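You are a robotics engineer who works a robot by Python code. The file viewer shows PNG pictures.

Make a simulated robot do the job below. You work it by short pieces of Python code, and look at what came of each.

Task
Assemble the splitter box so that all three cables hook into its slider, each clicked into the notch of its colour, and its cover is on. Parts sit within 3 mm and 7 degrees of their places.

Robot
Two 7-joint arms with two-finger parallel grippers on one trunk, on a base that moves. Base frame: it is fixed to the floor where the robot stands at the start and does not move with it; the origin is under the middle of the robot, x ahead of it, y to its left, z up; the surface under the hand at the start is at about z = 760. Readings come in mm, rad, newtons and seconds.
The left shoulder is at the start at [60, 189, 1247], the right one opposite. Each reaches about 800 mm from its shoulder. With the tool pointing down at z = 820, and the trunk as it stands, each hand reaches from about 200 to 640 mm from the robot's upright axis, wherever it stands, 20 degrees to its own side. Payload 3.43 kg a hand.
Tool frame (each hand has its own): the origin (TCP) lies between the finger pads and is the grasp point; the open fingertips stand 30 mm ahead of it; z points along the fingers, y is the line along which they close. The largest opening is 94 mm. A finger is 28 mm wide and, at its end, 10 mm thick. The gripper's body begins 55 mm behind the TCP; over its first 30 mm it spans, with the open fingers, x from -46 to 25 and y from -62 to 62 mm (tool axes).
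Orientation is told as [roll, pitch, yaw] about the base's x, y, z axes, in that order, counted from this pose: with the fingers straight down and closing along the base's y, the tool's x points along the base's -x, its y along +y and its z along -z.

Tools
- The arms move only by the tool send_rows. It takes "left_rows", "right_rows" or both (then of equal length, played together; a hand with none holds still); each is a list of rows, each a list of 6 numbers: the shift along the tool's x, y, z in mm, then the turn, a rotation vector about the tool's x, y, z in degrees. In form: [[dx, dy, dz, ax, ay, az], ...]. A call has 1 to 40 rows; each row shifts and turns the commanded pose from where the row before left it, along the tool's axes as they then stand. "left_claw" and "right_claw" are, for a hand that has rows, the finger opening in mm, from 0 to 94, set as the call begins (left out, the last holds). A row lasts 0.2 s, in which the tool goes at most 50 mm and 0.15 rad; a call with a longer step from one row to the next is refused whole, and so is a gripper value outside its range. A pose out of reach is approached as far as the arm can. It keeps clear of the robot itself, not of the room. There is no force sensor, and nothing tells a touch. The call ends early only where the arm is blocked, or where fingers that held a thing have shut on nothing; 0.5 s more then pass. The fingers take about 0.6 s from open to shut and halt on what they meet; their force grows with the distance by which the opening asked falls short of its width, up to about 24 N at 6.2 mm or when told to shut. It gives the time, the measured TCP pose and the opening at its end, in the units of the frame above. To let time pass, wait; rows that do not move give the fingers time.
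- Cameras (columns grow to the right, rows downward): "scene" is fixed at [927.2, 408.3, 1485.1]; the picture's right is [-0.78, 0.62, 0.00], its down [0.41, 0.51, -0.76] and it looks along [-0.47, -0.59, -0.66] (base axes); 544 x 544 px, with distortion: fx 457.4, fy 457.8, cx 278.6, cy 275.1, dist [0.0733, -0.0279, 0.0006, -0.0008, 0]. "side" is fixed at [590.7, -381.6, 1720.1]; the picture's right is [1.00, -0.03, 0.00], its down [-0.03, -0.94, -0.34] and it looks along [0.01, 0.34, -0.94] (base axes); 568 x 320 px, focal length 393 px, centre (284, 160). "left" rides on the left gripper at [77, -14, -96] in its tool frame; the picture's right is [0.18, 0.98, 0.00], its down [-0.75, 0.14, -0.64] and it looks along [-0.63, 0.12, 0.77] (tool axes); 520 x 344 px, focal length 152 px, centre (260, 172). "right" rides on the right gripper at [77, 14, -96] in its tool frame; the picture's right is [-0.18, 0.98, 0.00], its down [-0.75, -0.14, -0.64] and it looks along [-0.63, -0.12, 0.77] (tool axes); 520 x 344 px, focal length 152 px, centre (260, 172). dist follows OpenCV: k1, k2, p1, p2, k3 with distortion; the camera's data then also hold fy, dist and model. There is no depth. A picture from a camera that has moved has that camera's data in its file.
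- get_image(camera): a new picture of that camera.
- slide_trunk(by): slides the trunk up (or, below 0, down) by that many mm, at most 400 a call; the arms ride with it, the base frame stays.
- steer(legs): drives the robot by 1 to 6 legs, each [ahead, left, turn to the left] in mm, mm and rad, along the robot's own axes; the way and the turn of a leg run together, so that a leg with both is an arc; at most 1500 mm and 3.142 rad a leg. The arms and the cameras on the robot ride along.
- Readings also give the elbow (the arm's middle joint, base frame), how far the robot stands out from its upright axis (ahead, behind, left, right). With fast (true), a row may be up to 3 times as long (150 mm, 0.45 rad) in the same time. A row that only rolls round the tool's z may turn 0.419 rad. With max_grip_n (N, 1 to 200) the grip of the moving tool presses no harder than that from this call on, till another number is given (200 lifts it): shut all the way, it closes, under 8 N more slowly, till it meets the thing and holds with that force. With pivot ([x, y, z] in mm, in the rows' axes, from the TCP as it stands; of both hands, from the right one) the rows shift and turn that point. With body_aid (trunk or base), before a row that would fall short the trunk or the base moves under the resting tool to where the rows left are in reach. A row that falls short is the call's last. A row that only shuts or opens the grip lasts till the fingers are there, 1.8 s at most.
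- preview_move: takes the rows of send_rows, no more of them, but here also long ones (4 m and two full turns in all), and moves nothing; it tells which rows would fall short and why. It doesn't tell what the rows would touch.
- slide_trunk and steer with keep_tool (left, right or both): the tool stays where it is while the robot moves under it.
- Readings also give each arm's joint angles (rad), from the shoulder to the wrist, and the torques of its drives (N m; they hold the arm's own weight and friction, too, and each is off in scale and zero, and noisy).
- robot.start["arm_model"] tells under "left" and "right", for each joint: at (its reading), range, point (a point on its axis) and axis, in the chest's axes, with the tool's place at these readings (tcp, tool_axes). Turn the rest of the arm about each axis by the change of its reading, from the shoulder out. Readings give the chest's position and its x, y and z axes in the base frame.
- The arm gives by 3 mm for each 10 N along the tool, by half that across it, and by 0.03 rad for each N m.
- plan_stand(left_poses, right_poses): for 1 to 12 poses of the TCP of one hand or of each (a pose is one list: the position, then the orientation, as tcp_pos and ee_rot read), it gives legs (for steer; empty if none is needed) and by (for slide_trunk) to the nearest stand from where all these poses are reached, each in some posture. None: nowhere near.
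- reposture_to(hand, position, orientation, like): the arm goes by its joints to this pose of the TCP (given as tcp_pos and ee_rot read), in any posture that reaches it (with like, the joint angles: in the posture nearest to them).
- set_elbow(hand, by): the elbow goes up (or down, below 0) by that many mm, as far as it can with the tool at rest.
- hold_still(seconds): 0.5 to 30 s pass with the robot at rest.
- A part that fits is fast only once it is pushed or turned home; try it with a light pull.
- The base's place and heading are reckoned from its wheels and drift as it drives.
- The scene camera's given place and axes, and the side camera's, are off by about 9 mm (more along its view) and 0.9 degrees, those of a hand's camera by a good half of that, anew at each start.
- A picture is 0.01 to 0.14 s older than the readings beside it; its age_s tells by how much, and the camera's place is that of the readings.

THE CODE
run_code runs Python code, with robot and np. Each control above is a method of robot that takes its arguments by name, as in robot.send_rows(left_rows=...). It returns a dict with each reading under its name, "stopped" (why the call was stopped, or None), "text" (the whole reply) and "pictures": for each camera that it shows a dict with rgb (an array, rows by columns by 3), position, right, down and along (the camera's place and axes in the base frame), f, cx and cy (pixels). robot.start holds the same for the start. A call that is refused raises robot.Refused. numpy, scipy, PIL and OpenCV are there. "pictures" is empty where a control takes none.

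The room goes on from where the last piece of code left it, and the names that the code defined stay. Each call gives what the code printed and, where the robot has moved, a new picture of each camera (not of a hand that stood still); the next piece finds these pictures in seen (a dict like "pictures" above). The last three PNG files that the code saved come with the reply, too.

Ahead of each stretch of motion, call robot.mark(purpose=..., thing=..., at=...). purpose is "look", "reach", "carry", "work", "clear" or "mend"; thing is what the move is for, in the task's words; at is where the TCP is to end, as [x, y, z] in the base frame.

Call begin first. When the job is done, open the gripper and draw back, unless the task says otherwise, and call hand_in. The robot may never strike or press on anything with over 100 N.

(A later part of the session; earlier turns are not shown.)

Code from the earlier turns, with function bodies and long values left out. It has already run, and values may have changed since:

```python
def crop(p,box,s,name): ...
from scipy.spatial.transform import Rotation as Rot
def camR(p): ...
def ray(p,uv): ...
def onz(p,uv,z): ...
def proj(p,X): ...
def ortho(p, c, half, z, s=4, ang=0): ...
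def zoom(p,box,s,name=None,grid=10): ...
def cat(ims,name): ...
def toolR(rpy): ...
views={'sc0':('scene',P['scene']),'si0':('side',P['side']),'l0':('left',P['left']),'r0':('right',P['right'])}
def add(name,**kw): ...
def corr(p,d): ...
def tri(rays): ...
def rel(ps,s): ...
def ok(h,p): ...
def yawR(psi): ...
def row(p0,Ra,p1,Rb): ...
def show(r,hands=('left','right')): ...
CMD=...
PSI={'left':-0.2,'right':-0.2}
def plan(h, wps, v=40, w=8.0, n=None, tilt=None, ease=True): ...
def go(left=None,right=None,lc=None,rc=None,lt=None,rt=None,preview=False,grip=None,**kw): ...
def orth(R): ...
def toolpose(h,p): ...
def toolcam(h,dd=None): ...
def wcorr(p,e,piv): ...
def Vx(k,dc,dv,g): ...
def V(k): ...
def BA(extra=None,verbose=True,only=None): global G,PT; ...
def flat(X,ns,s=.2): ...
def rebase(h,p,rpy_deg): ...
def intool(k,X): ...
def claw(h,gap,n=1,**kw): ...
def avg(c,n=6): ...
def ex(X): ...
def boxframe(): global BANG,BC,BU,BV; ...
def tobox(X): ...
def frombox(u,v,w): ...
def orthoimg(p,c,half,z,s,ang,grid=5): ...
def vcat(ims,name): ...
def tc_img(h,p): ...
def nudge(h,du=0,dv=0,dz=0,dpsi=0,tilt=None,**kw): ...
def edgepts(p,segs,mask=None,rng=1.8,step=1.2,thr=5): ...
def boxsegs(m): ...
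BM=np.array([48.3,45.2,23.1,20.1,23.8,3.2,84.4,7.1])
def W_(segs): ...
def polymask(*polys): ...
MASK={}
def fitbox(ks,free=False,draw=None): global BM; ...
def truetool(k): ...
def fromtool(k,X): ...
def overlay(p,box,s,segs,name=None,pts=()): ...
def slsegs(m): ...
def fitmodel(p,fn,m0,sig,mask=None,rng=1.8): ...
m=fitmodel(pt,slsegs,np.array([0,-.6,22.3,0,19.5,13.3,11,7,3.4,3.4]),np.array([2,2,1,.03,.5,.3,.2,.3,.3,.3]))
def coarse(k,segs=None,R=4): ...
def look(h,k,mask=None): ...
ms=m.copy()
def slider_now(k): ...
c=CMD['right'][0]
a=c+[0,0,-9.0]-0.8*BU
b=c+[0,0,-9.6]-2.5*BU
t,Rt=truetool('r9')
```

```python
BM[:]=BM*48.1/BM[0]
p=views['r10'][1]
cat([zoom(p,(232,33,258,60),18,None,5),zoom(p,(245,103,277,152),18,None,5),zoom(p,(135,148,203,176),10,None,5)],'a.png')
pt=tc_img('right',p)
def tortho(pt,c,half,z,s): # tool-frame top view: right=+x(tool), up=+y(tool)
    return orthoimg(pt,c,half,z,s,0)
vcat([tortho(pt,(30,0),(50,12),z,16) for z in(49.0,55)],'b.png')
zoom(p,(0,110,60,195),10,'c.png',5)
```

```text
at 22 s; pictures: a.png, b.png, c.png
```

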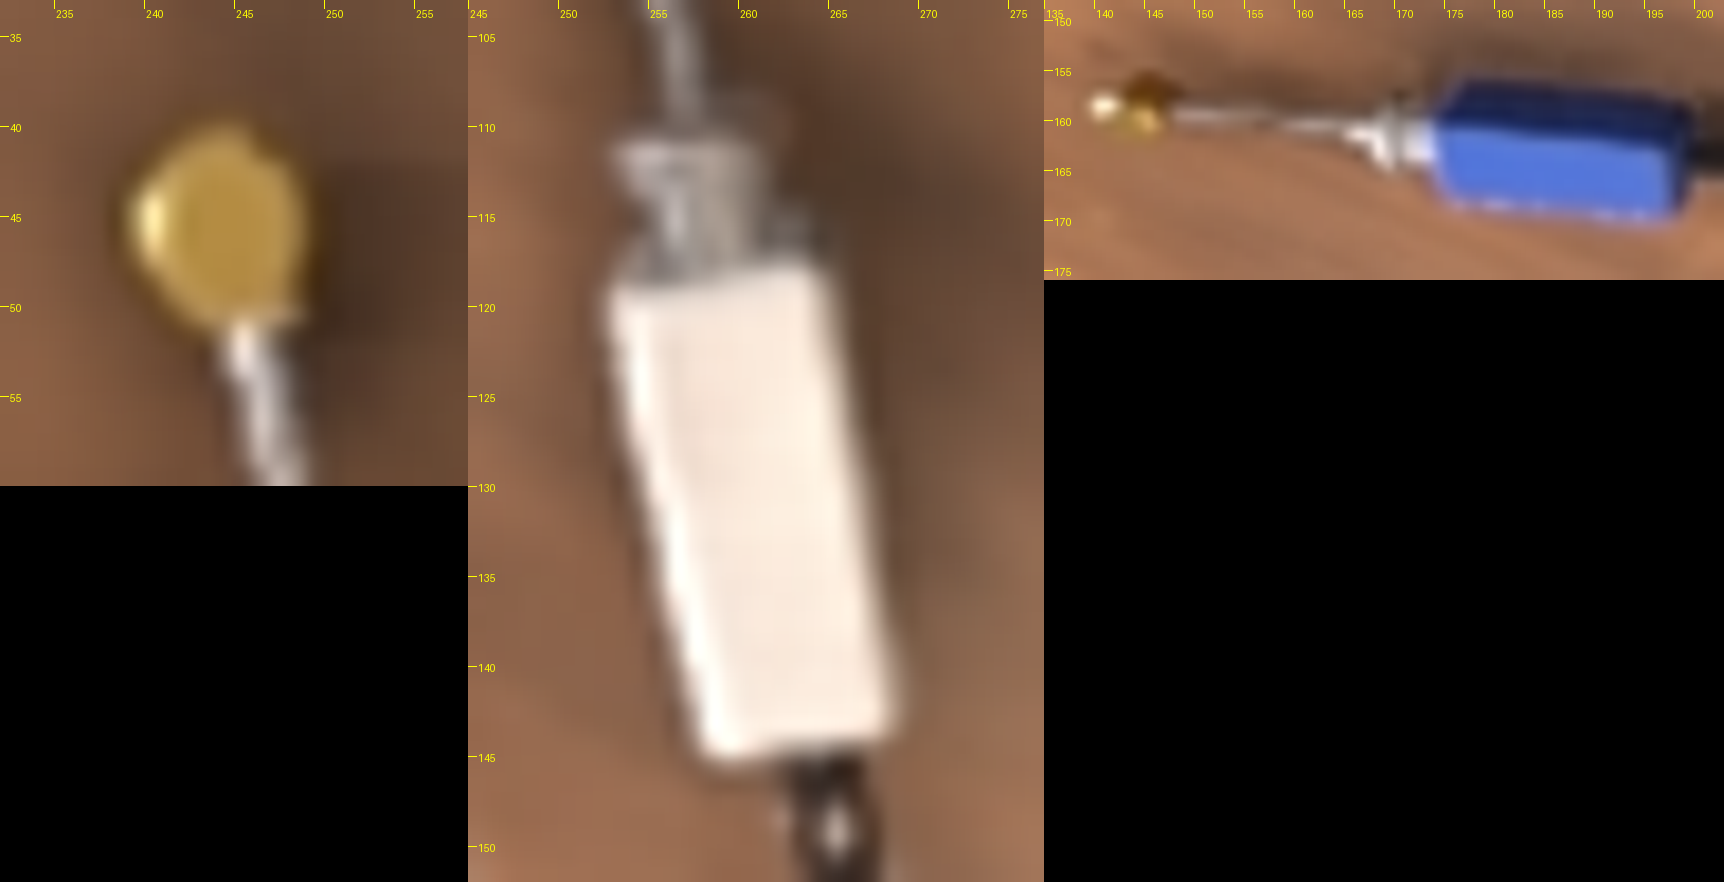

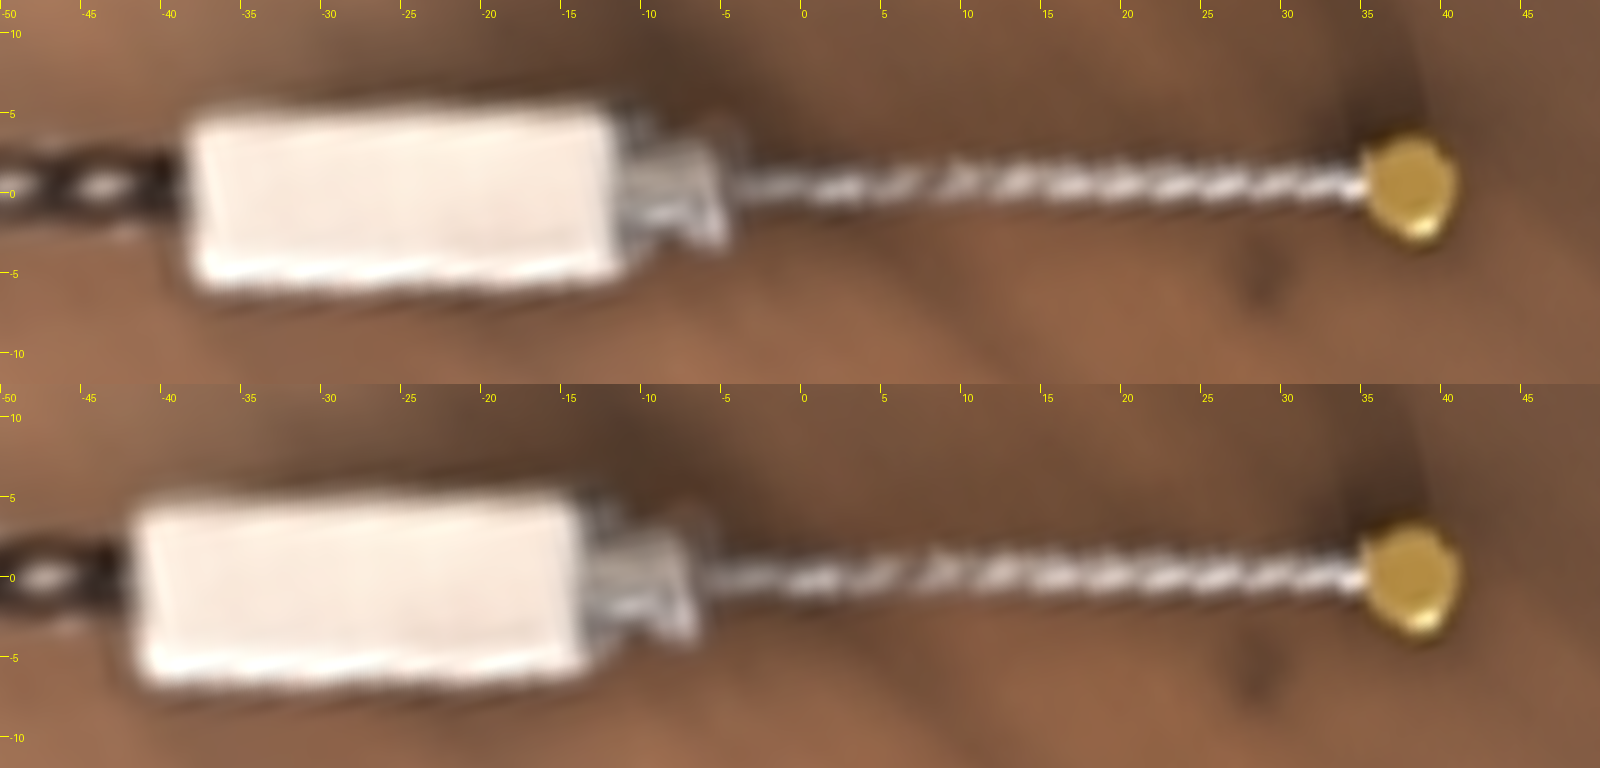

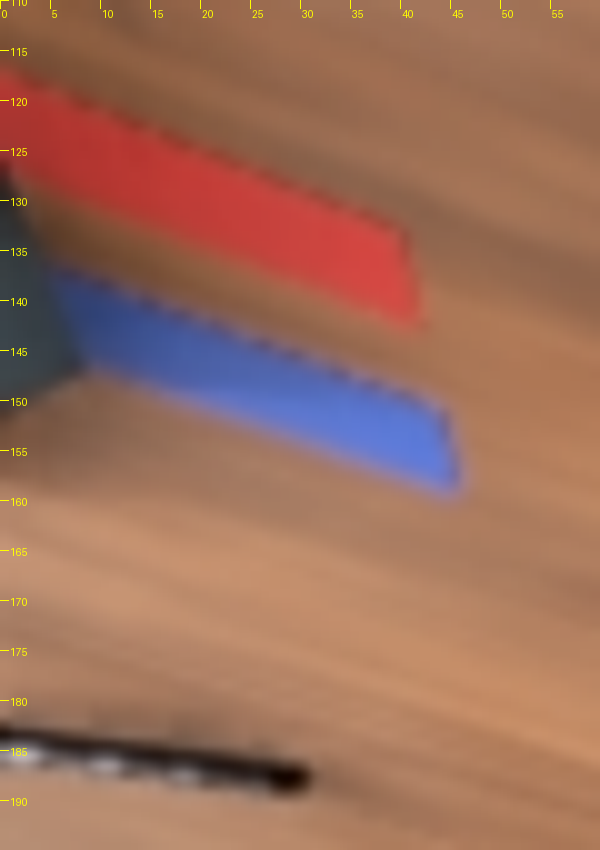

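```python
add('wfl',r10=(252.6,119.2),r4=(142.7,212.7)); add('wfr',r10=(264.6,117.3),r4=(141.7,216.0)); add('wrr',r10=(268.9,143.9),r4=(124.8,211.7)); add('wrl',r10=(258.0,145.5),r4=(125.6,208.5))
add('bfl',r10=(174.8,168.5),r4=(121.3,167.7)); add('bfr',r10=(174.2,160.3),r4=(129.2,171.8)); add('brr',r10=(197.3,162.6),r4=(121.5,181.5)); add('brl',r10=(198.4,170.3),r4=(114.0,177.5))
add('nw',r10=(244.4,45.5)); add('nb',r10=(144.0,158.5)); add('tr2',r10=(40.6,132.8)); add('tr1',r10=(42.7,143.3)); add('tb2',r10=(44.7,151.0)); add('tb1',r10=(46.5,159.8))
BA(ex,only=['wfl','wfr','wrr','wrl','nw','bfl','bfr','brr','brl','nb','nr','tb1','k1','k2','k3','k4'])
print(truetool('r10')[0],CMD['right'][0])
for c in 'wb':
    f=(PT[c+'fl']+PT[c+'fr'])/2; b=(PT[c+'rl']+PT[c+'rr'])/2; n=PT['n'+c]
    print(c,f,b,np.linalg.norm((n-f)[:2]),np.linalg.norm(f-b),np.degrees(np.arctan2(*(n-(f+b)/2)[1::-1])),np.degrees(np.arctan2(*(f-b)[1::-1])))
```

```text
cost 82.0573080067673 G [ 1.64 -0.69  0.   13.85  0.84]
scene [-0.88  7.79  2.02] [-0.5  -0.16 -0.4 ] sd [2.61 2.64 1.46] [0.16 0.16 0.1 ]
side [ 4.55 -0.08 -3.38] [0.38 0.24 0.01] sd [4.68 4.22 1.69] [0.24 0.26 0.12]
left [ 2.08 -0.06 -0.99] [-0.05 -0.13  0.08] sd [0.4  0.47 1.02] [0.15 0.13 0.12]
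right [-1.72  0.32 16.32] [ 0.07 -0.31  0.58] sd [0.29 0.36 0.73] [0.1  0.09 0.08]
l0 [-0.03 -0.15  0.13] [-0.07 -0.01  0.02]
r0 [ 0.08  0.13 -0.04] [ 0.03  0.   -0.01]
l1 [-0.16  0.25 -0.05] [ 0.06  0.03 -0.03]
r1 [-0.21  0.09  0.39] [0.02 0.04 0.06]
l2 [ 0.15 -0.03  0.04] [-0.01 -0.03  0.03]
r2 [-0.51 -0.26 -0.39] [-0.02 -0.02  0.  ]
r3 [0.91 0.23 0.09] [ 0.01 -0.02  0.04]
r4 [ 0.22 -0.32 -0.12] [-0.03 -0.04 -0.02]
r5 [-0.25 -0.31 -0.29] [-0.03  0.04 -0.04]
r6 [-0.  0. -0.] [ 0. -0. -0.]
r7 [0. 0. 0.] [ 0.  0. -0.]
r8 [-0. -0. -0.] [-0.  0. -0.]
r9 [-0. -0.  0.] [-0. -0. -0.]
r10 [-0.08  0.36  0.26] [ 0.05  0.03 -0.06]
nb [ 568.81 -234.15  766.57] [0.44 0.43 0.8 ]
nw [ 703.11 -303.58  765.02] [0.42 0.47 0.96]
nr [582.81 123.4  767.  ] [0.61 0.59 0.99]
k1 [522.24 -91.12 783.89] [0.4  0.45 0.81]
k2 [542.47   3.16 783.88] [0.46 0.45 0.82]
k3 [587.4   -6.27 784.01] [0.48 0.44 0.82]
k4 [ 567.21 -100.85  783.83] [0.43 0.47 0.83]
tb1 [ 517.47 -126.97  760.18] [0.4  0.43 0.76]
wfl [ 658.91 -327.36  771.82] [0.54 0.55 1.07]
wfr [ 664.89 -336.27  772.72] [0.54 0.59 1.1 ]
wrr [ 642.99 -350.74  773.62] [0.6  0.64 1.07]
wrl [ 637.15 -341.64  773.32] [0.6  0.6  1.04]
bfl [ 572.31 -267.34  770.6 ] [0.57 0.51 0.86]
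bfr [ 582.39 -265.59  769.21] [0.57 0.5  0.87]
brr [ 590.54 -289.71  771.45] [0.6  0.52 0.9 ]
brl [ 580.49 -292.4   771.6 ] [0.59 0.53 0.89]
res ('k1', 'sc0') [-0.16 -0.85]
res ('k3', 'sc0') [-0.    0.82]
res ('s1', 'sc0') [0.87 0.17]
res ('c3', 'l1') [1.13 0.08]
res ('F', 'left', 93.9, 1, -1) [-0.03 -1.18]
[ 646.68 -342.46  821.63] [ 646.8 -341.3  822. ]
w [ 661.9  -331.82  772.27] [ 640.07 -346.19  773.47] 49.96084227396498 26.1640766169462 34.19858344061689 33.36774436139165
b [ 577.35 -266.47  769.9 ] [ 585.51 -291.06  771.52] 33.42482172727457 25.956763944558514 105.79325531191321 108.36051489008736
at 22 s; pictures: none, as the robot has not moved
```

```python
boxframe()
rebase('right',[646.6,-342.2,821.7],[0.15,0.12,-145.6])
r=go(right=[(649.5,-340.3,794.2,-145.8)],rt=[0,-2.6,0],v=12,rc=24)
views['r11']=('right',avg('right')); pt=tc_img('right',views['r11'][1])
vcat([tortho(pt,(30,0),(50,16),z,16) for z in(21.2,26.5)],'b.png')
zoom(pt,(215,30,305,180),8,'a.png',5)
```

```text
box [554.83 -48.77 783.9 ] 77.92213688493607
stopped None clock 23.3
right [648.7, -339.0, 792.5] [  -0.11   -2.58 -145.93] gap 24.0 q [0.572, 1.127, 0.51, 1.426, -0.405, 0.105, 2.374] tau [-0.02, -13.49, -5.99, -1.52, -0.08, -0.05, 0.0]
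base [296.0, 48.3, -0.006] chest [300.3, 48.1, 1243.2]
 cmd [ 649.5 -340.3  794.2] -145.8 from cam [ 650.79 -340.36  794.81] [  -0.19   -2.72 -145.94] log 12
at 23 s; pictures: scene, right, side, b.png, a.png
```

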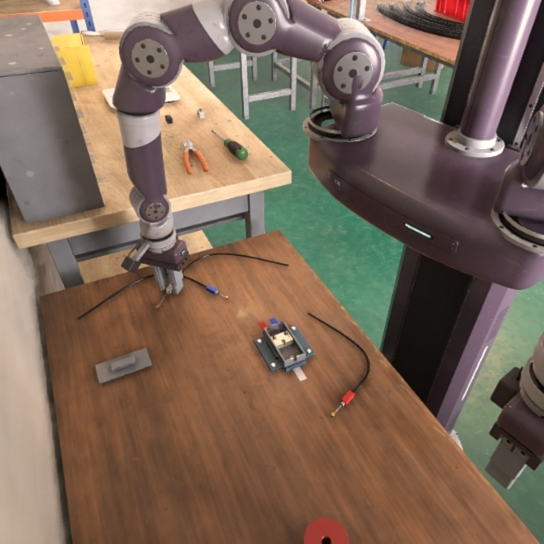

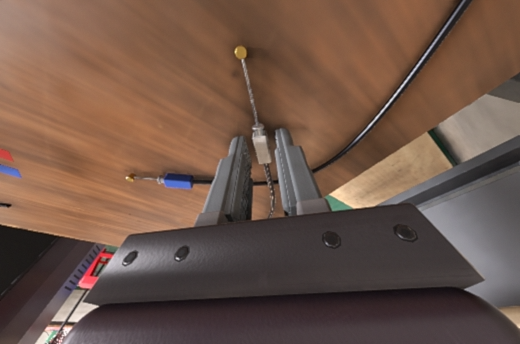

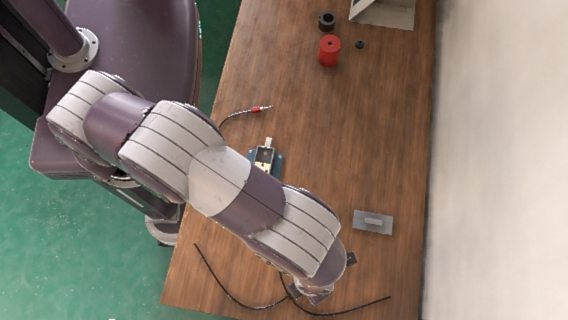

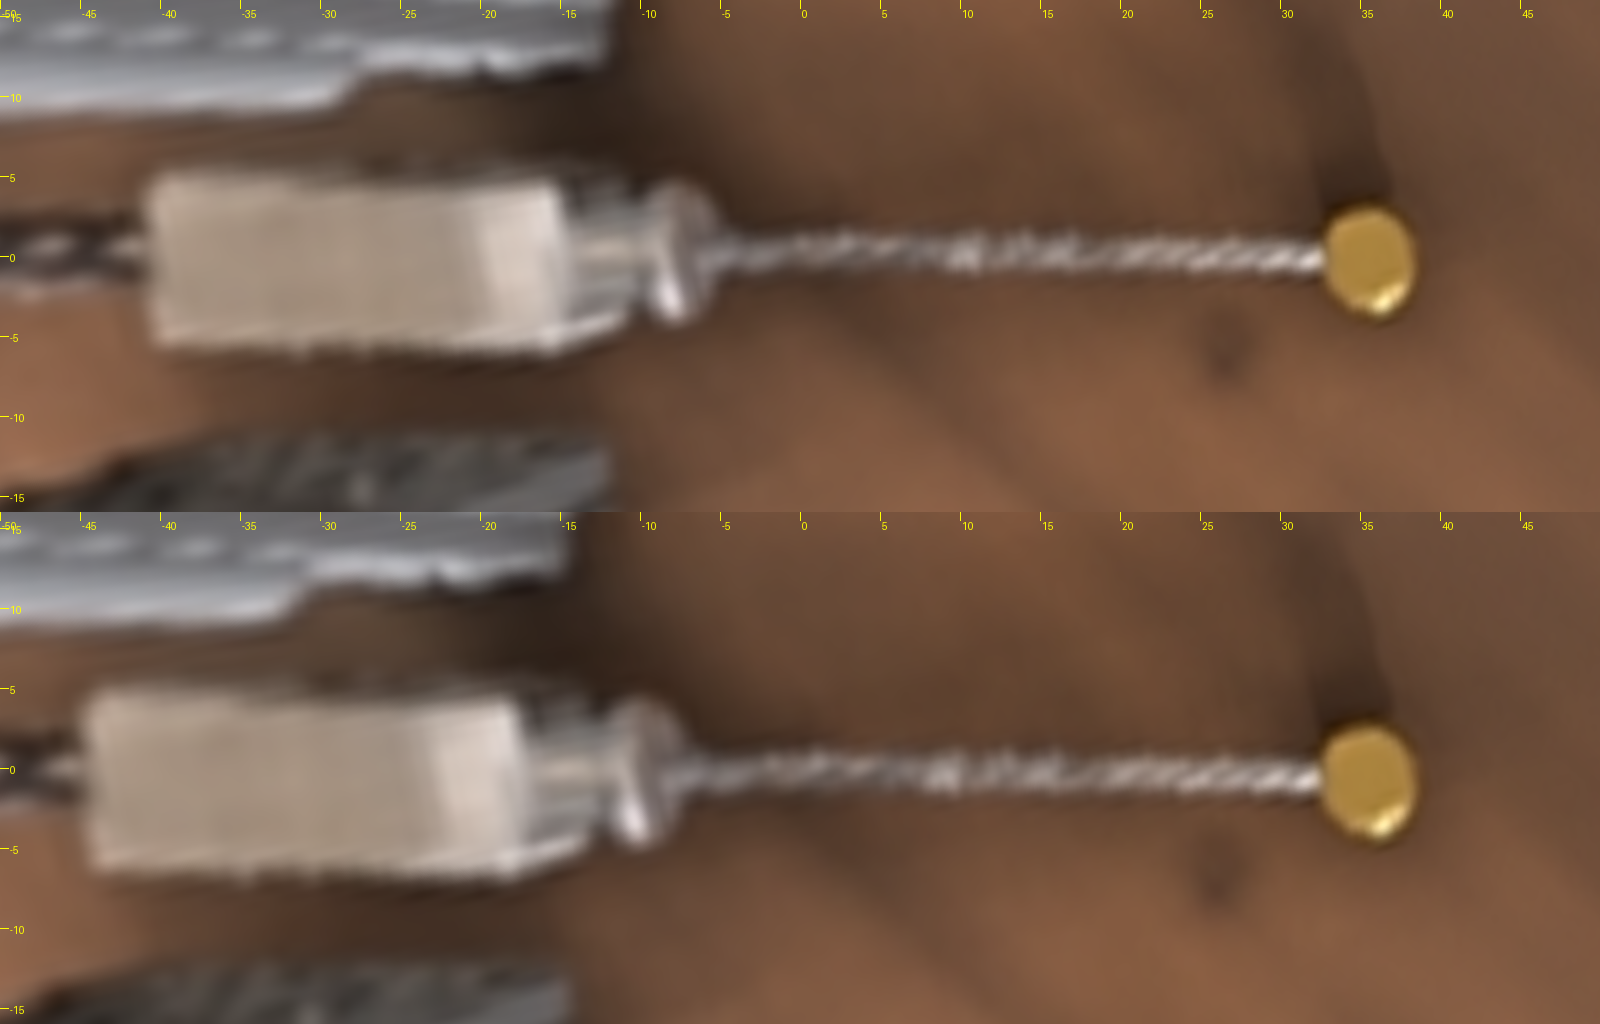

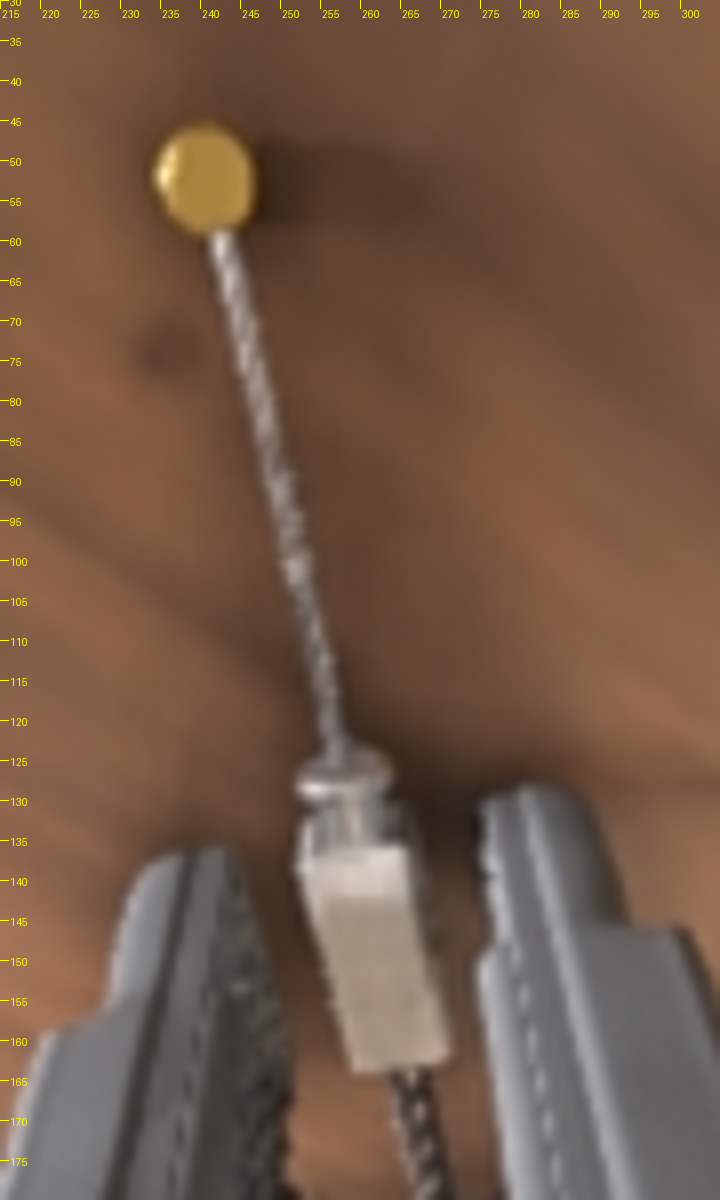

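```python
r=claw('right',0); views['r12']=('right',avg('right'))
if 6<r['right_finger_gap']<13:
    robot.mark(purpose='carry',thing='white cable',at=[568,13,803])
    r=go(right=[(653,-337,845,-143),(690,-230,930,-95)],rt=[0,0,0])
    views['r13']=('right',avg('right'))
vcat([tortho(tc_img('right',views[k][1]),(30,0),(50,14),23,16) for k in('r11','r12','r13')],'b.png')
```

```text
stopped None clock 23.9
right [648.3, -339.0, 792.9] [  -0.23   -2.69 -145.93] gap 9.9 q [0.574, 1.126, 0.51, 1.428, -0.403, 0.105, 2.372] tau [-0.57, -13.67, -5.75, -1.41, -0.05, 0.03, 0.0]
base [296.0, 48.3, -0.006] chest [300.2, 48.2, 1243.2]
 cmd [ 649.5 -340.3  794.2] -145.8 from cam [ 650.32 -340.42  795.24] [  -0.23   -2.74 -145.95] log 13
stopped None clock 26.0
right [691.2, -227.0, 930.1] [ -0.23   0.11 -95.  ] gap 9.9 q [0.258, 0.77, 0.325, 1.895, 0.01, 0.155, 1.382] tau [0.45, -12.04, -6.37, -2.29, -0.04, 0.06, 0.01]
base [295.9, 48.3, -0.006] chest [300.5, 49.3, 1242.7]
 cmd [ 690. -230.  930.] -95.0 from cam [ 689.83 -230.68  932.28] [ -0.3    0.14 -94.79] log 14
at 26 s; pictures: scene, right, side, b.png
```

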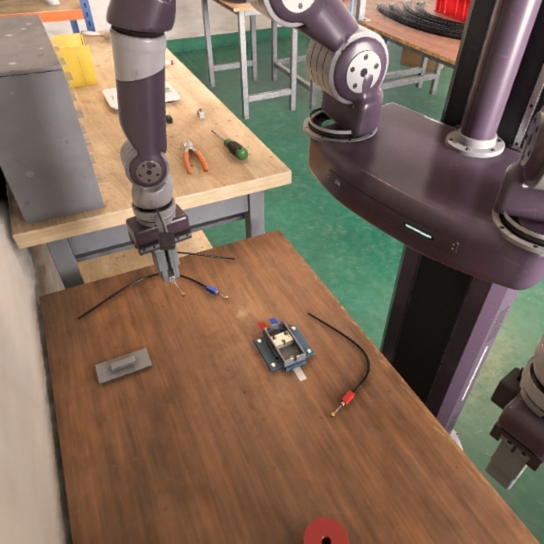

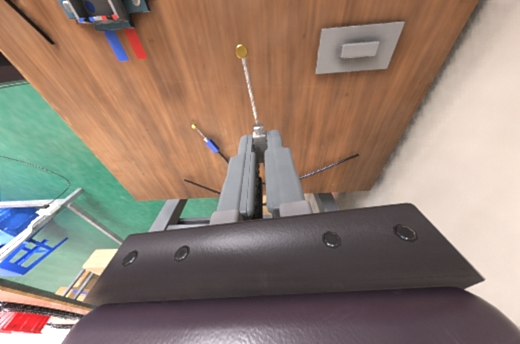

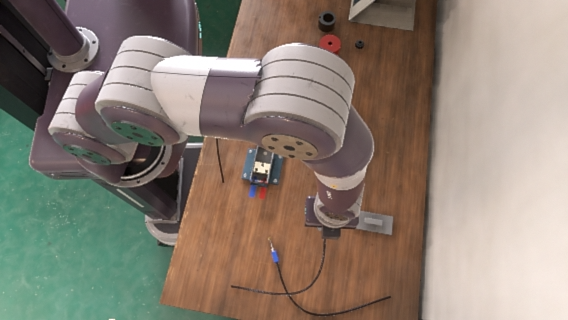

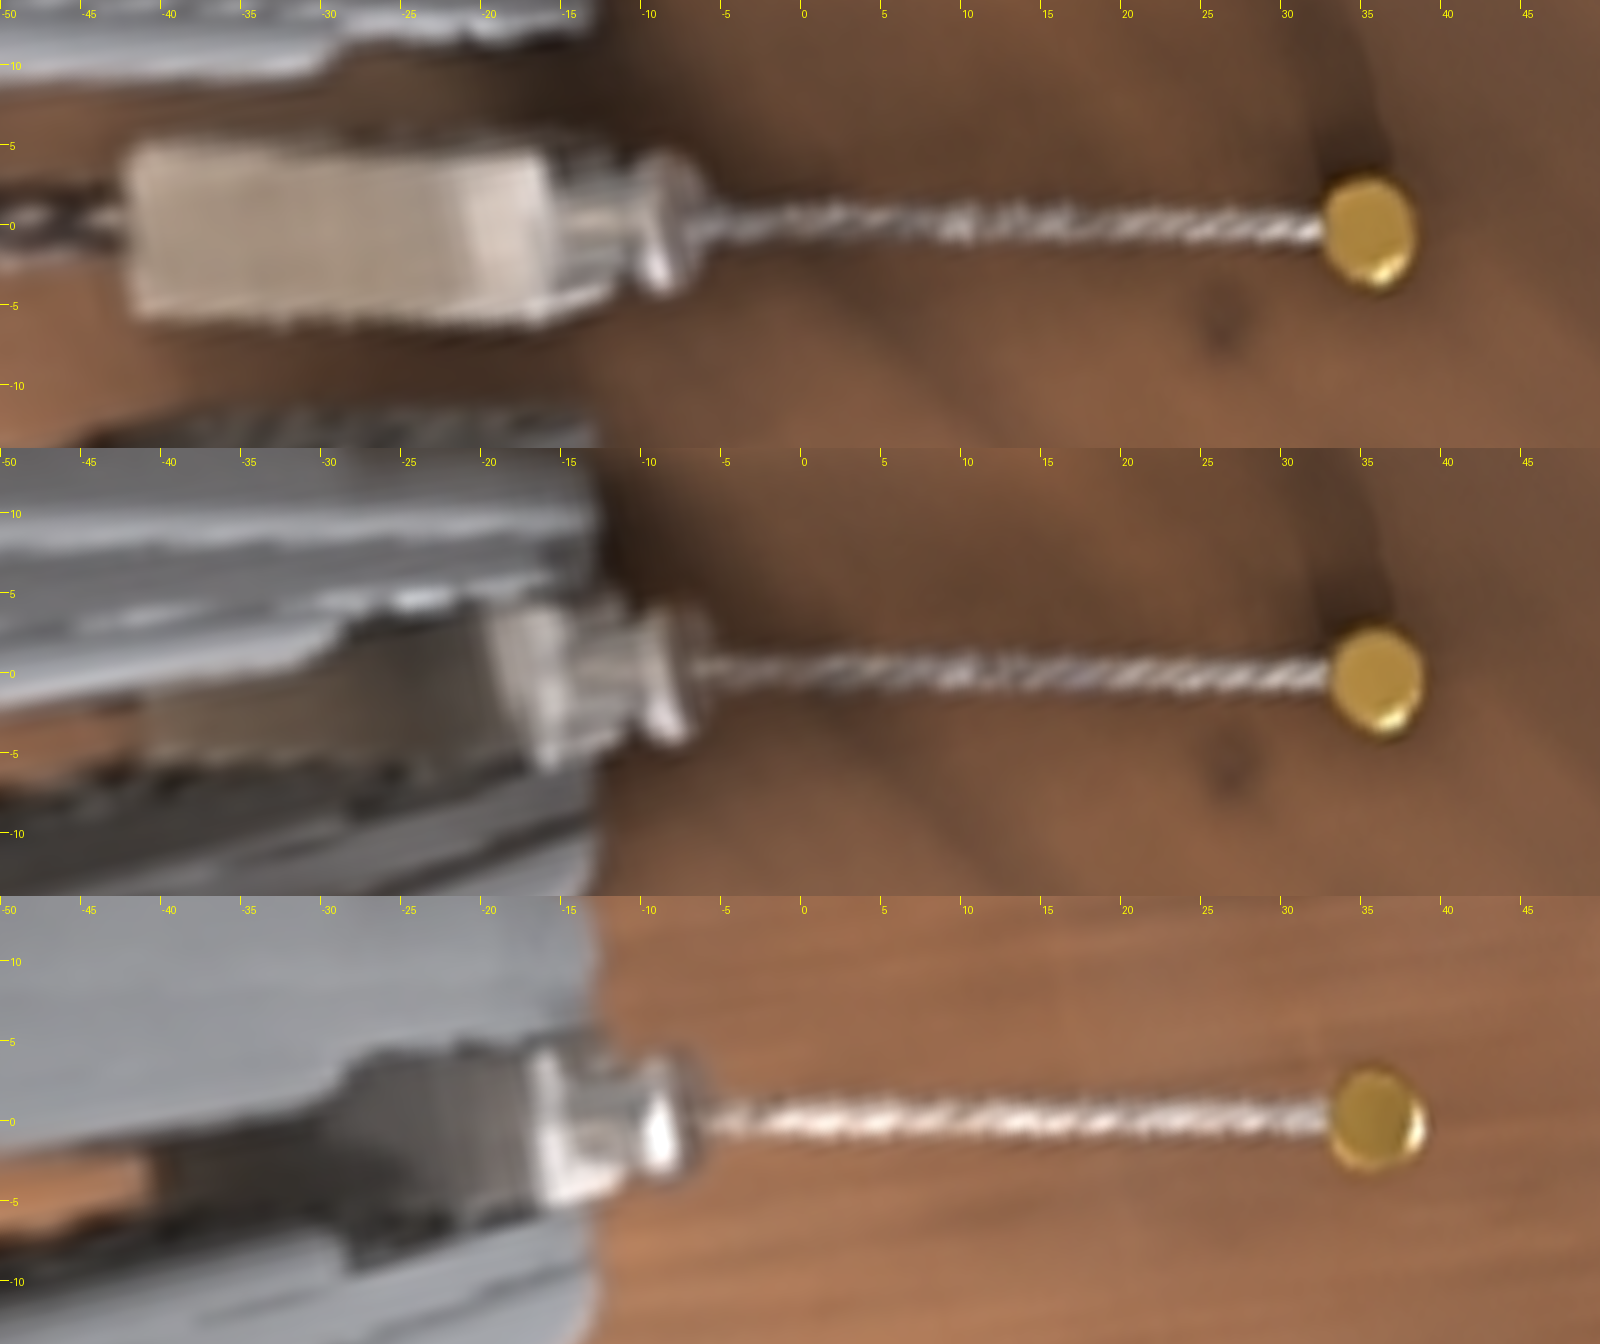

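```python
X=tri([ray(V('si0'),(231,286.5)),ray(V('sc0'),(234.3,258.8)),ray(V('r13'),(184,180))]); print(X,intool('r13',X))
for uv in[(325,242),(322,265),(310,283),(290,292),(260,291)]: print([onz(V('si0'),uv,z)[:2] for z in(900,860,820,780)])
cat([zoom(seen['scene'],(140,220,250,310),7),zoom(seen['side'],(220,220,345,320),7)],'a.png')
```

```text
[ 476.51 -342.17  762.73] [-129.34 -202.36  170.31]
[array([ 687.2 , -266.36]), array([ 691.67, -260.7 ]), array([ 696.14, -255.04]), array([ 700.61, -249.39])]
[array([ 677.97, -312.36]), array([ 681.99, -308.93]), array([ 686.01, -305.51]), array([ 690.03, -302.09])]
[array([ 651.66, -346.51]), array([ 654.41, -344.75]), array([ 657.15, -342.98]), array([ 659.89, -341.22])]
[array([ 610.99, -362.32]), array([ 611.76, -361.32]), array([ 612.52, -360.33]), array([ 613.29, -359.33])]
[array([ 551.43, -358.53]), array([ 549.3 , -357.35]), array([ 547.17, -356.18]), array([ 545.04, -355.  ])]
at 26 s; pictures: a.png
```

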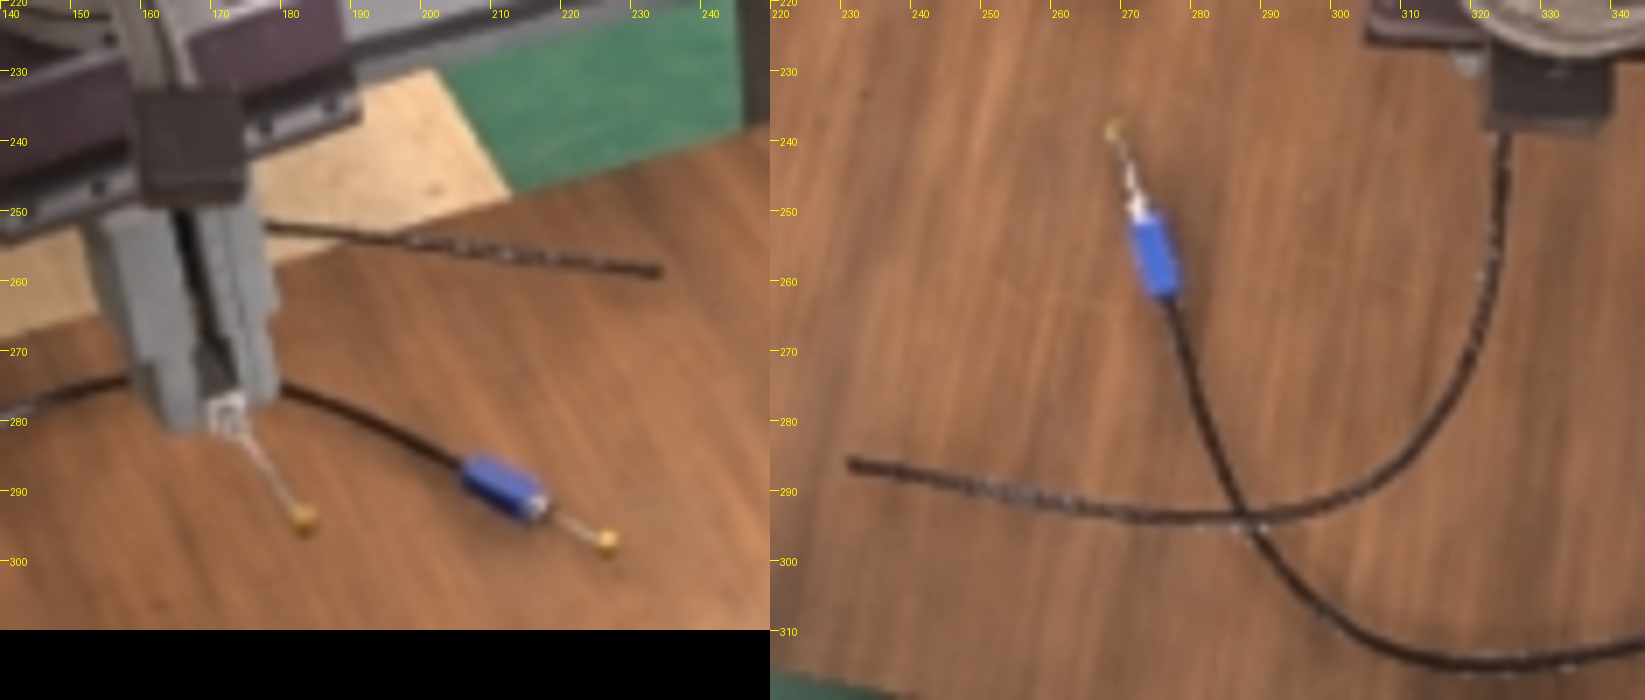

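```python
rebase('right',[690.3,-229.5,931.0],[-0.15,0.1,-94.9])
T=frombox(64,0,41); print(T)
r=go(right=[(690,-140,1030,-55),(665,10,1025,55),(600,22,900,77.9),(T[0],T[1],T[2],77.9)],rt=[0,0,0],w=8.4,v=35)
FM=polymask([(229,158),(238,153),(242,135),(251,133),(250,122),(264,121),(268,130),(278,129),(283,146),(292,147),(315,210),(208,225)],[(233,42),(250,42),(262,125),(250,125)])
look('right','r14',FM)
overlay(V('r14'),(190,0,320,160),7,W_(boxsegs(BM)),'a.png')
```

```text
[568.22  13.82 824.9 ]
stopped None clock 32.2
right [566.6, 15.4, 824.7] [-0.06  0.06 77.69] gap 9.9 q [-0.644, 0.991, 0.571, 1.827, 0.002, -0.25, -0.719] tau [0.22, -11.3, -4.58, 0.17, 0.06, -0.04, -0.08]
base [295.9, 48.3, -0.006] chest [300.5, 50.2, 1245.6]
 cmd [568.22  13.82 824.9 ] 77.9 from cam [567.99  15.28 824.13] [-0.04 -0.01 77.74] log 15
r14 463 dv [ 0.12 -0.42 -0.16] [-0.07  0.01 -0.05] tcp [568.15  14.74 823.88] in box [64.89 -0.26 39.98] rpy [-0.04  0.06 77.7 ]
rms 0.21856726750627684
at 32 s; pictures: scene, right, side, a.png
```

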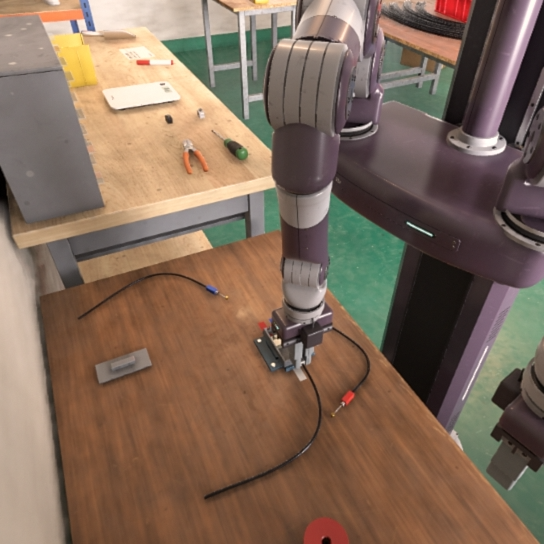

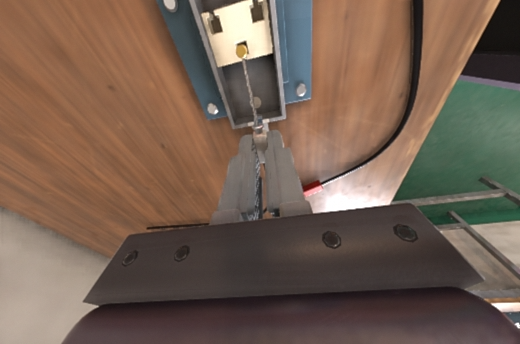

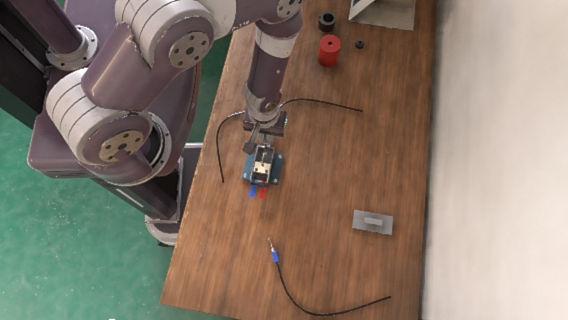

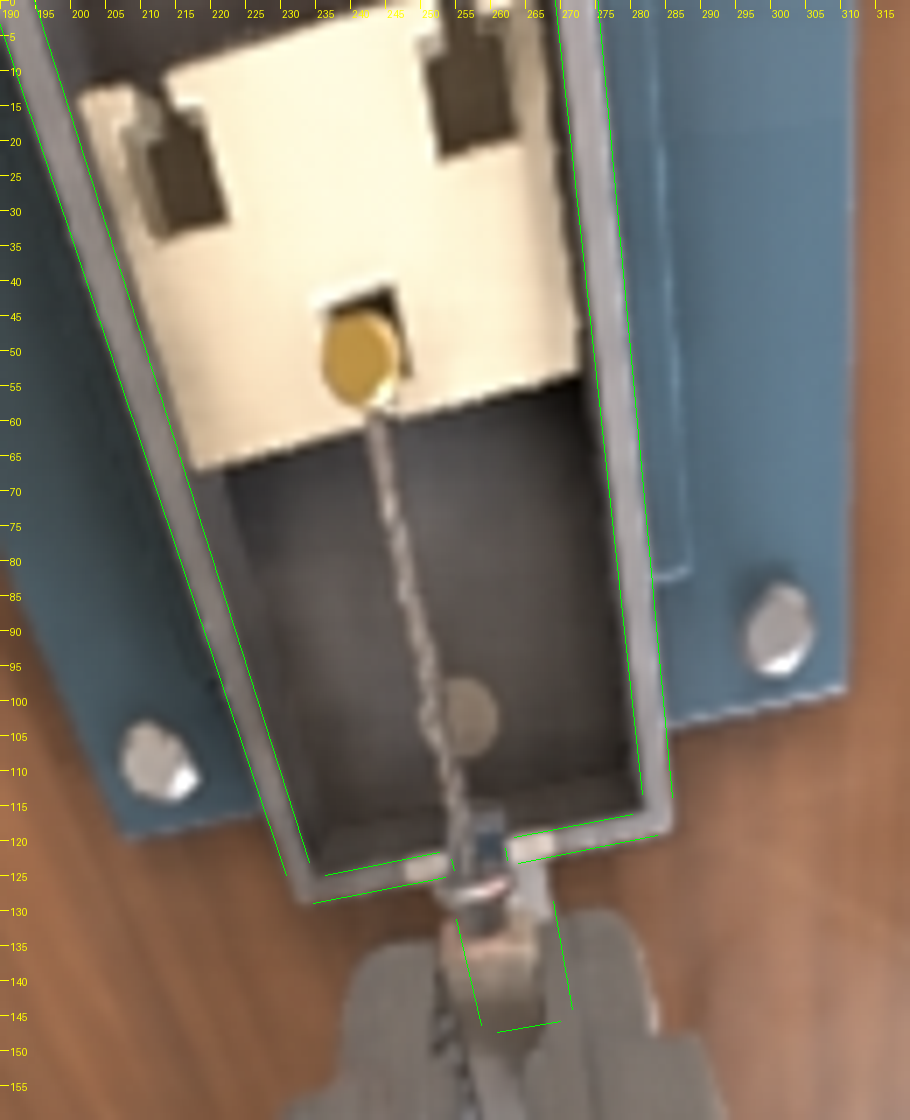

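```python
def slw(m):
    u,v,w,a,hw,hl,py,pw,pl=m; S=[]
    for s in(-1,1): S+=[((hl,s*3,0),(hl,s*17,0))]
    S+=[((-hl,-10,0),(-hl,10,0))]
    for cu,cv in((-py,13),(-py,-13),(py,0)):
        for s in(-1,1): S+=[((cu-2.3,cv+s*pw,0),(cu+2.3,cv+s*pw,0))]
        S+=[((cu-np.sign(cu)*pl,cv-2.3,0),(cu-np.sign(cu)*pl,cv+2.3,0))]
    Rz=Rot.from_euler('z',a).as_matrix(); return W_([(Rz@np.array(A,float)+[u,v,w],Rz@np.array(B,float)+[u,v,w]) for A,B in S])
SM=fitmodel(V('r14'),slw,np.array([-9.3,0.3,-3.4,0,19.6,13.2,6.9,3.55,3.5]),np.array([2,1,.7,.03,.1,.3,.3,.3,.3]),FM,rng=2.5); print(SM)
overlay(V('r14'),(195,0,280,75),12,slw(SM),'a.png')
pt=tc_img('right',views['r14'][1])
vcat([tortho(pt,(40,0),(35,8),z,24) for z in(21.5,23.5,26.8)],'b.png')
orthoimg(V('r14'),BC,(55,26),BC[2]+SM[2],14,BANG).save('c.png')
```

```text
[-9.06  0.69 -3.84 -0.   19.6  13.14  6.95  3.53  3.45]
at 32 s; pictures: a.png, b.png, c.png
```

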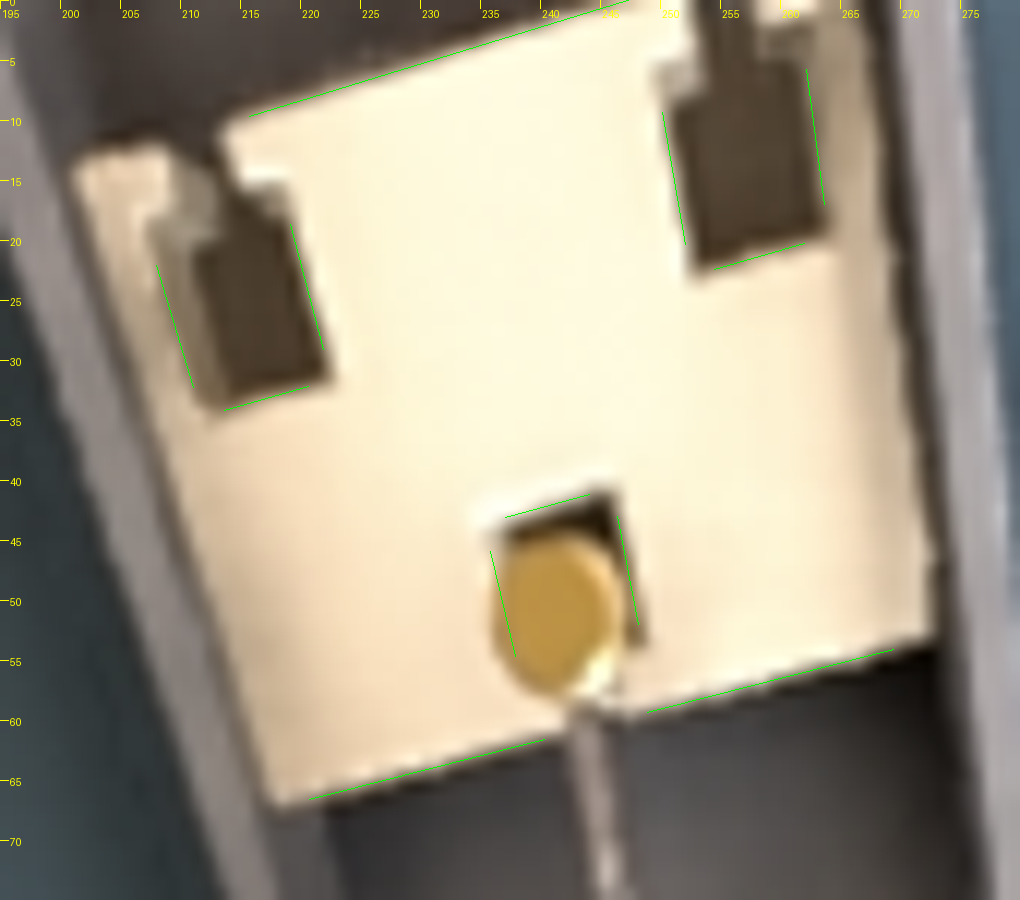

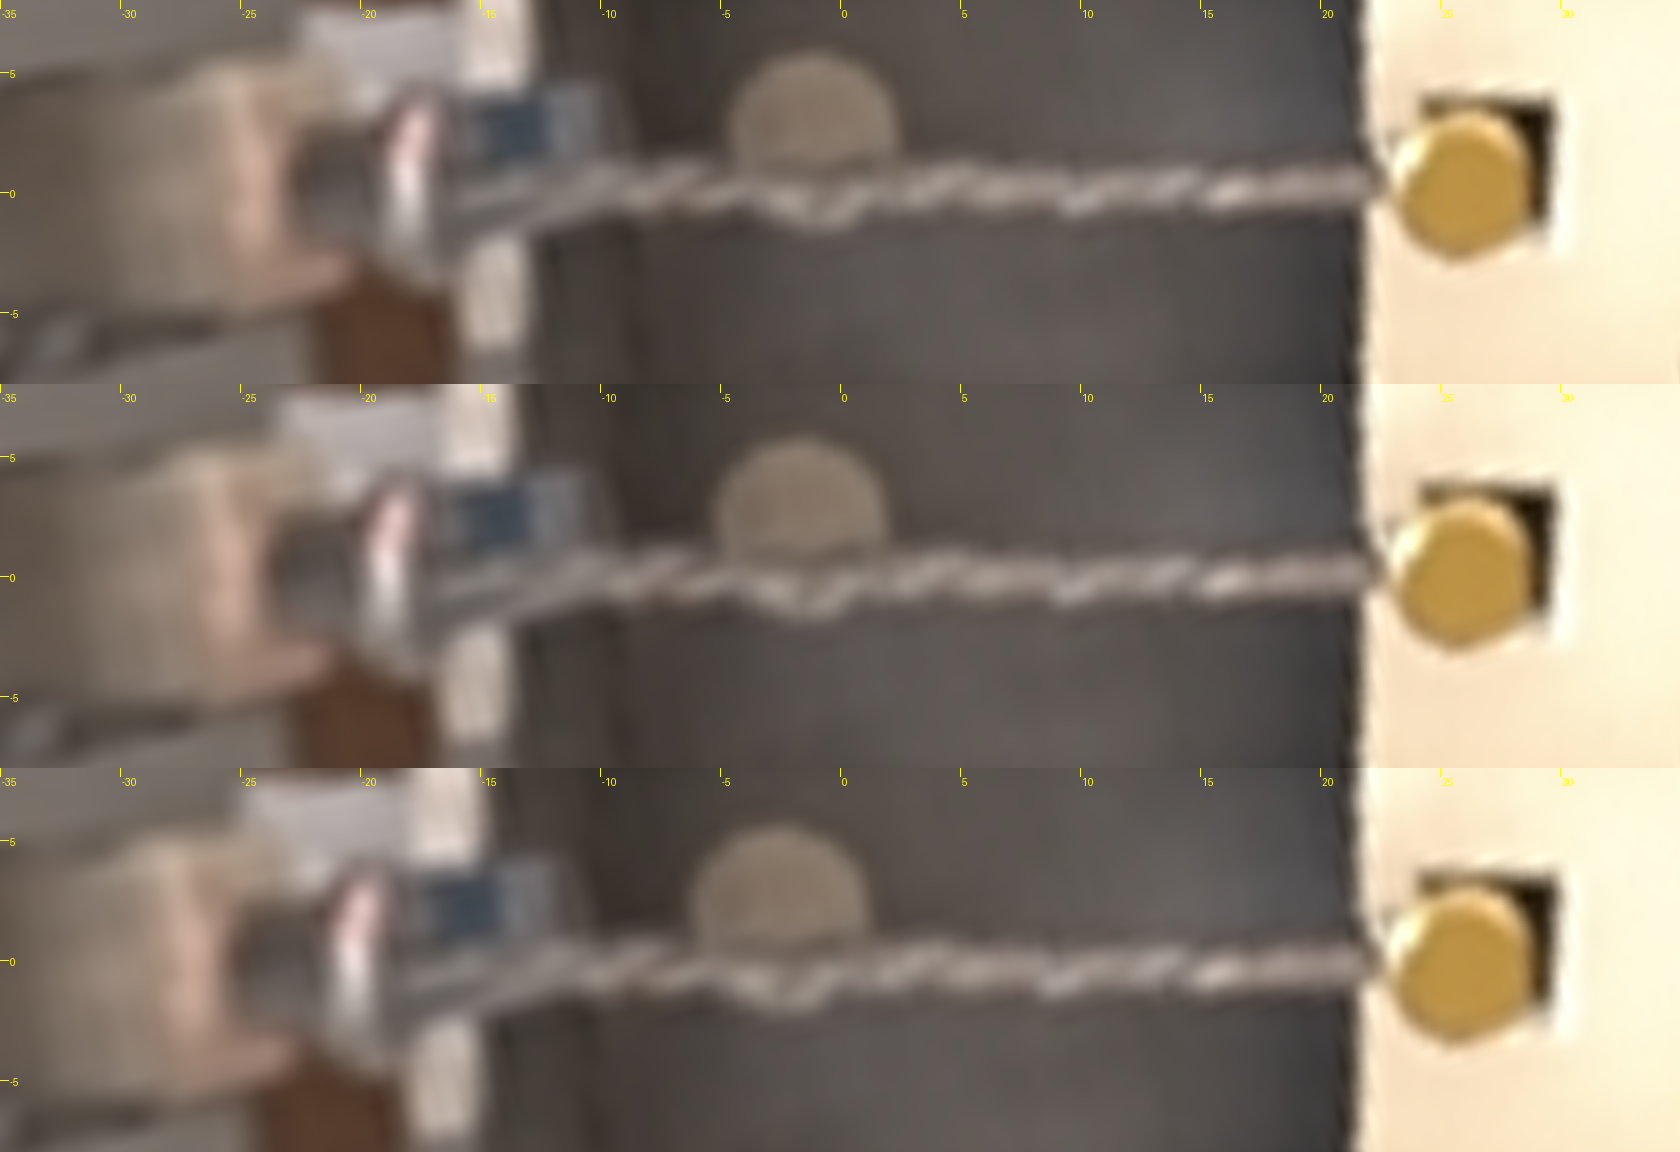

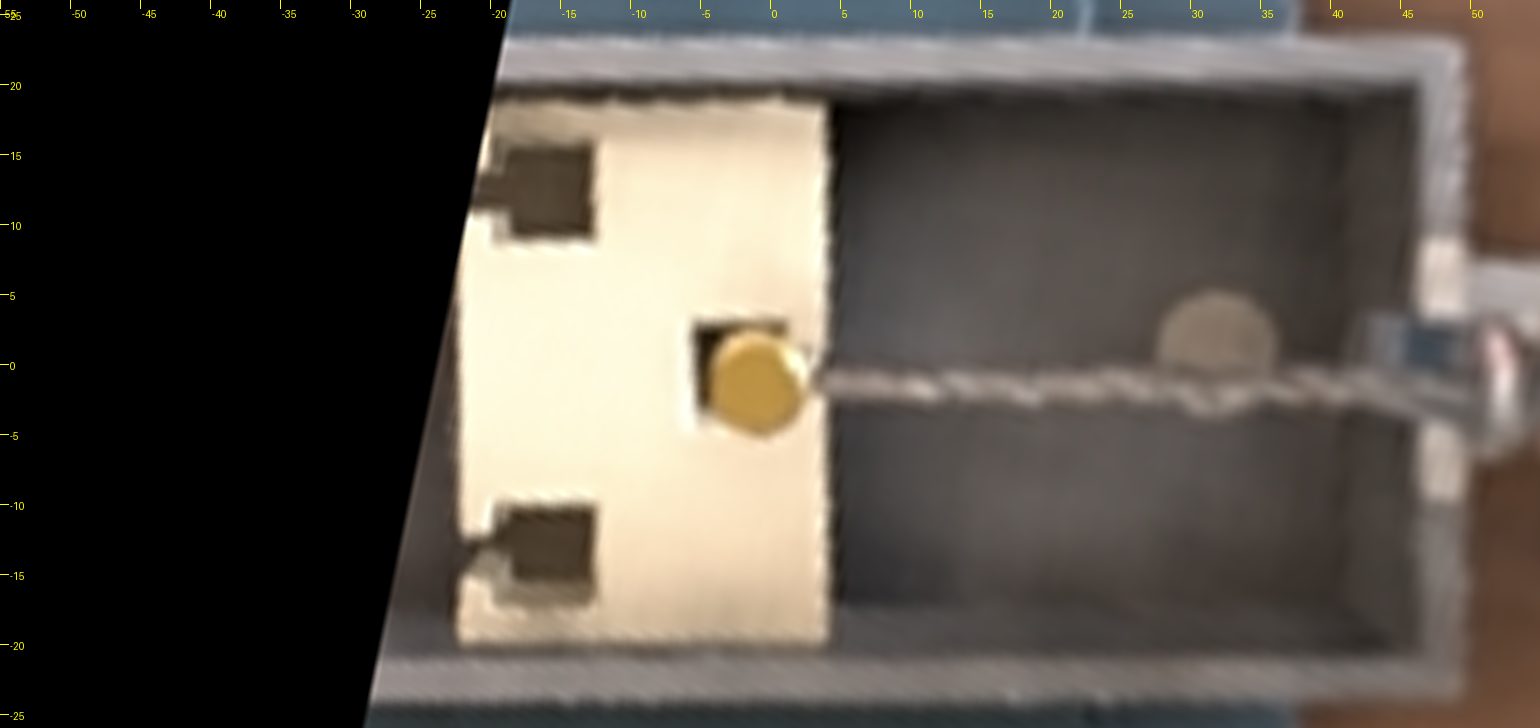

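```python
NIP=np.array([65.9,0.05,26.8]); NECK=np.array([17.5,0,26.8])
def rep(k): print('nipple',tobox(fromtool(k,NIP)),'neck',tobox(fromtool(k,NECK)))
rep('r14')
r=nudge('right',-1.0,0.2,-8,0.75,v=4,ease=False)
look('right','r15',FM); rep('r15')
print(fitmodel(V('r15'),slw,SM,np.array([2,1,.7,.03,.01,.01,.01,.01,.01]),FM,rng=2.5))
overlay(V('r15'),(190,0,320,160),7,W_(boxsegs(BM)),'a.png')
vcat([tortho(tc_img('right',views[k][1]),(40,0),(35,8),23.5,24) for k in('r14','r15')],'b.png')
```

```text
nipple [-1.04 -0.55 13.25] neck [47.36 -0.31 13.2 ]
stopped None clock 33.1
right [569.6, 14.1, 815.4] [ 0.11  0.11 78.21] gap 9.9 q [-0.635, 1.021, 0.571, 1.801, 0.002, -0.25, -0.737] tau [0.23, -11.41, -4.48, 0.45, 0.07, -0.13, -0.07]
base [296.0, 48.3, -0.006] chest [300.5, 50.2, 1245.6]
 cmd [568.21  12.8  816.9 ] 78.65 from cam [569.01  13.69 816.3 ] [-0.03  0.08 78.25] log 16
r15 485 dv [ 0.55 -0.46 -0.81] [-0.08  0.   -0.06] tcp [569.62  13.08 815.4 ] in box [63.58  1.52 31.49] rpy [-0.04  0.16 78.19]
rms 0.25799590210181156
nipple [-2.4   1.79  4.88] neck [46.    1.62  4.74]
[-9.03  0.78 -3.64 -0.   19.6  13.14  6.95  3.53  3.45]
at 33 s; pictures: scene, right, side, a.png, b.png
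```

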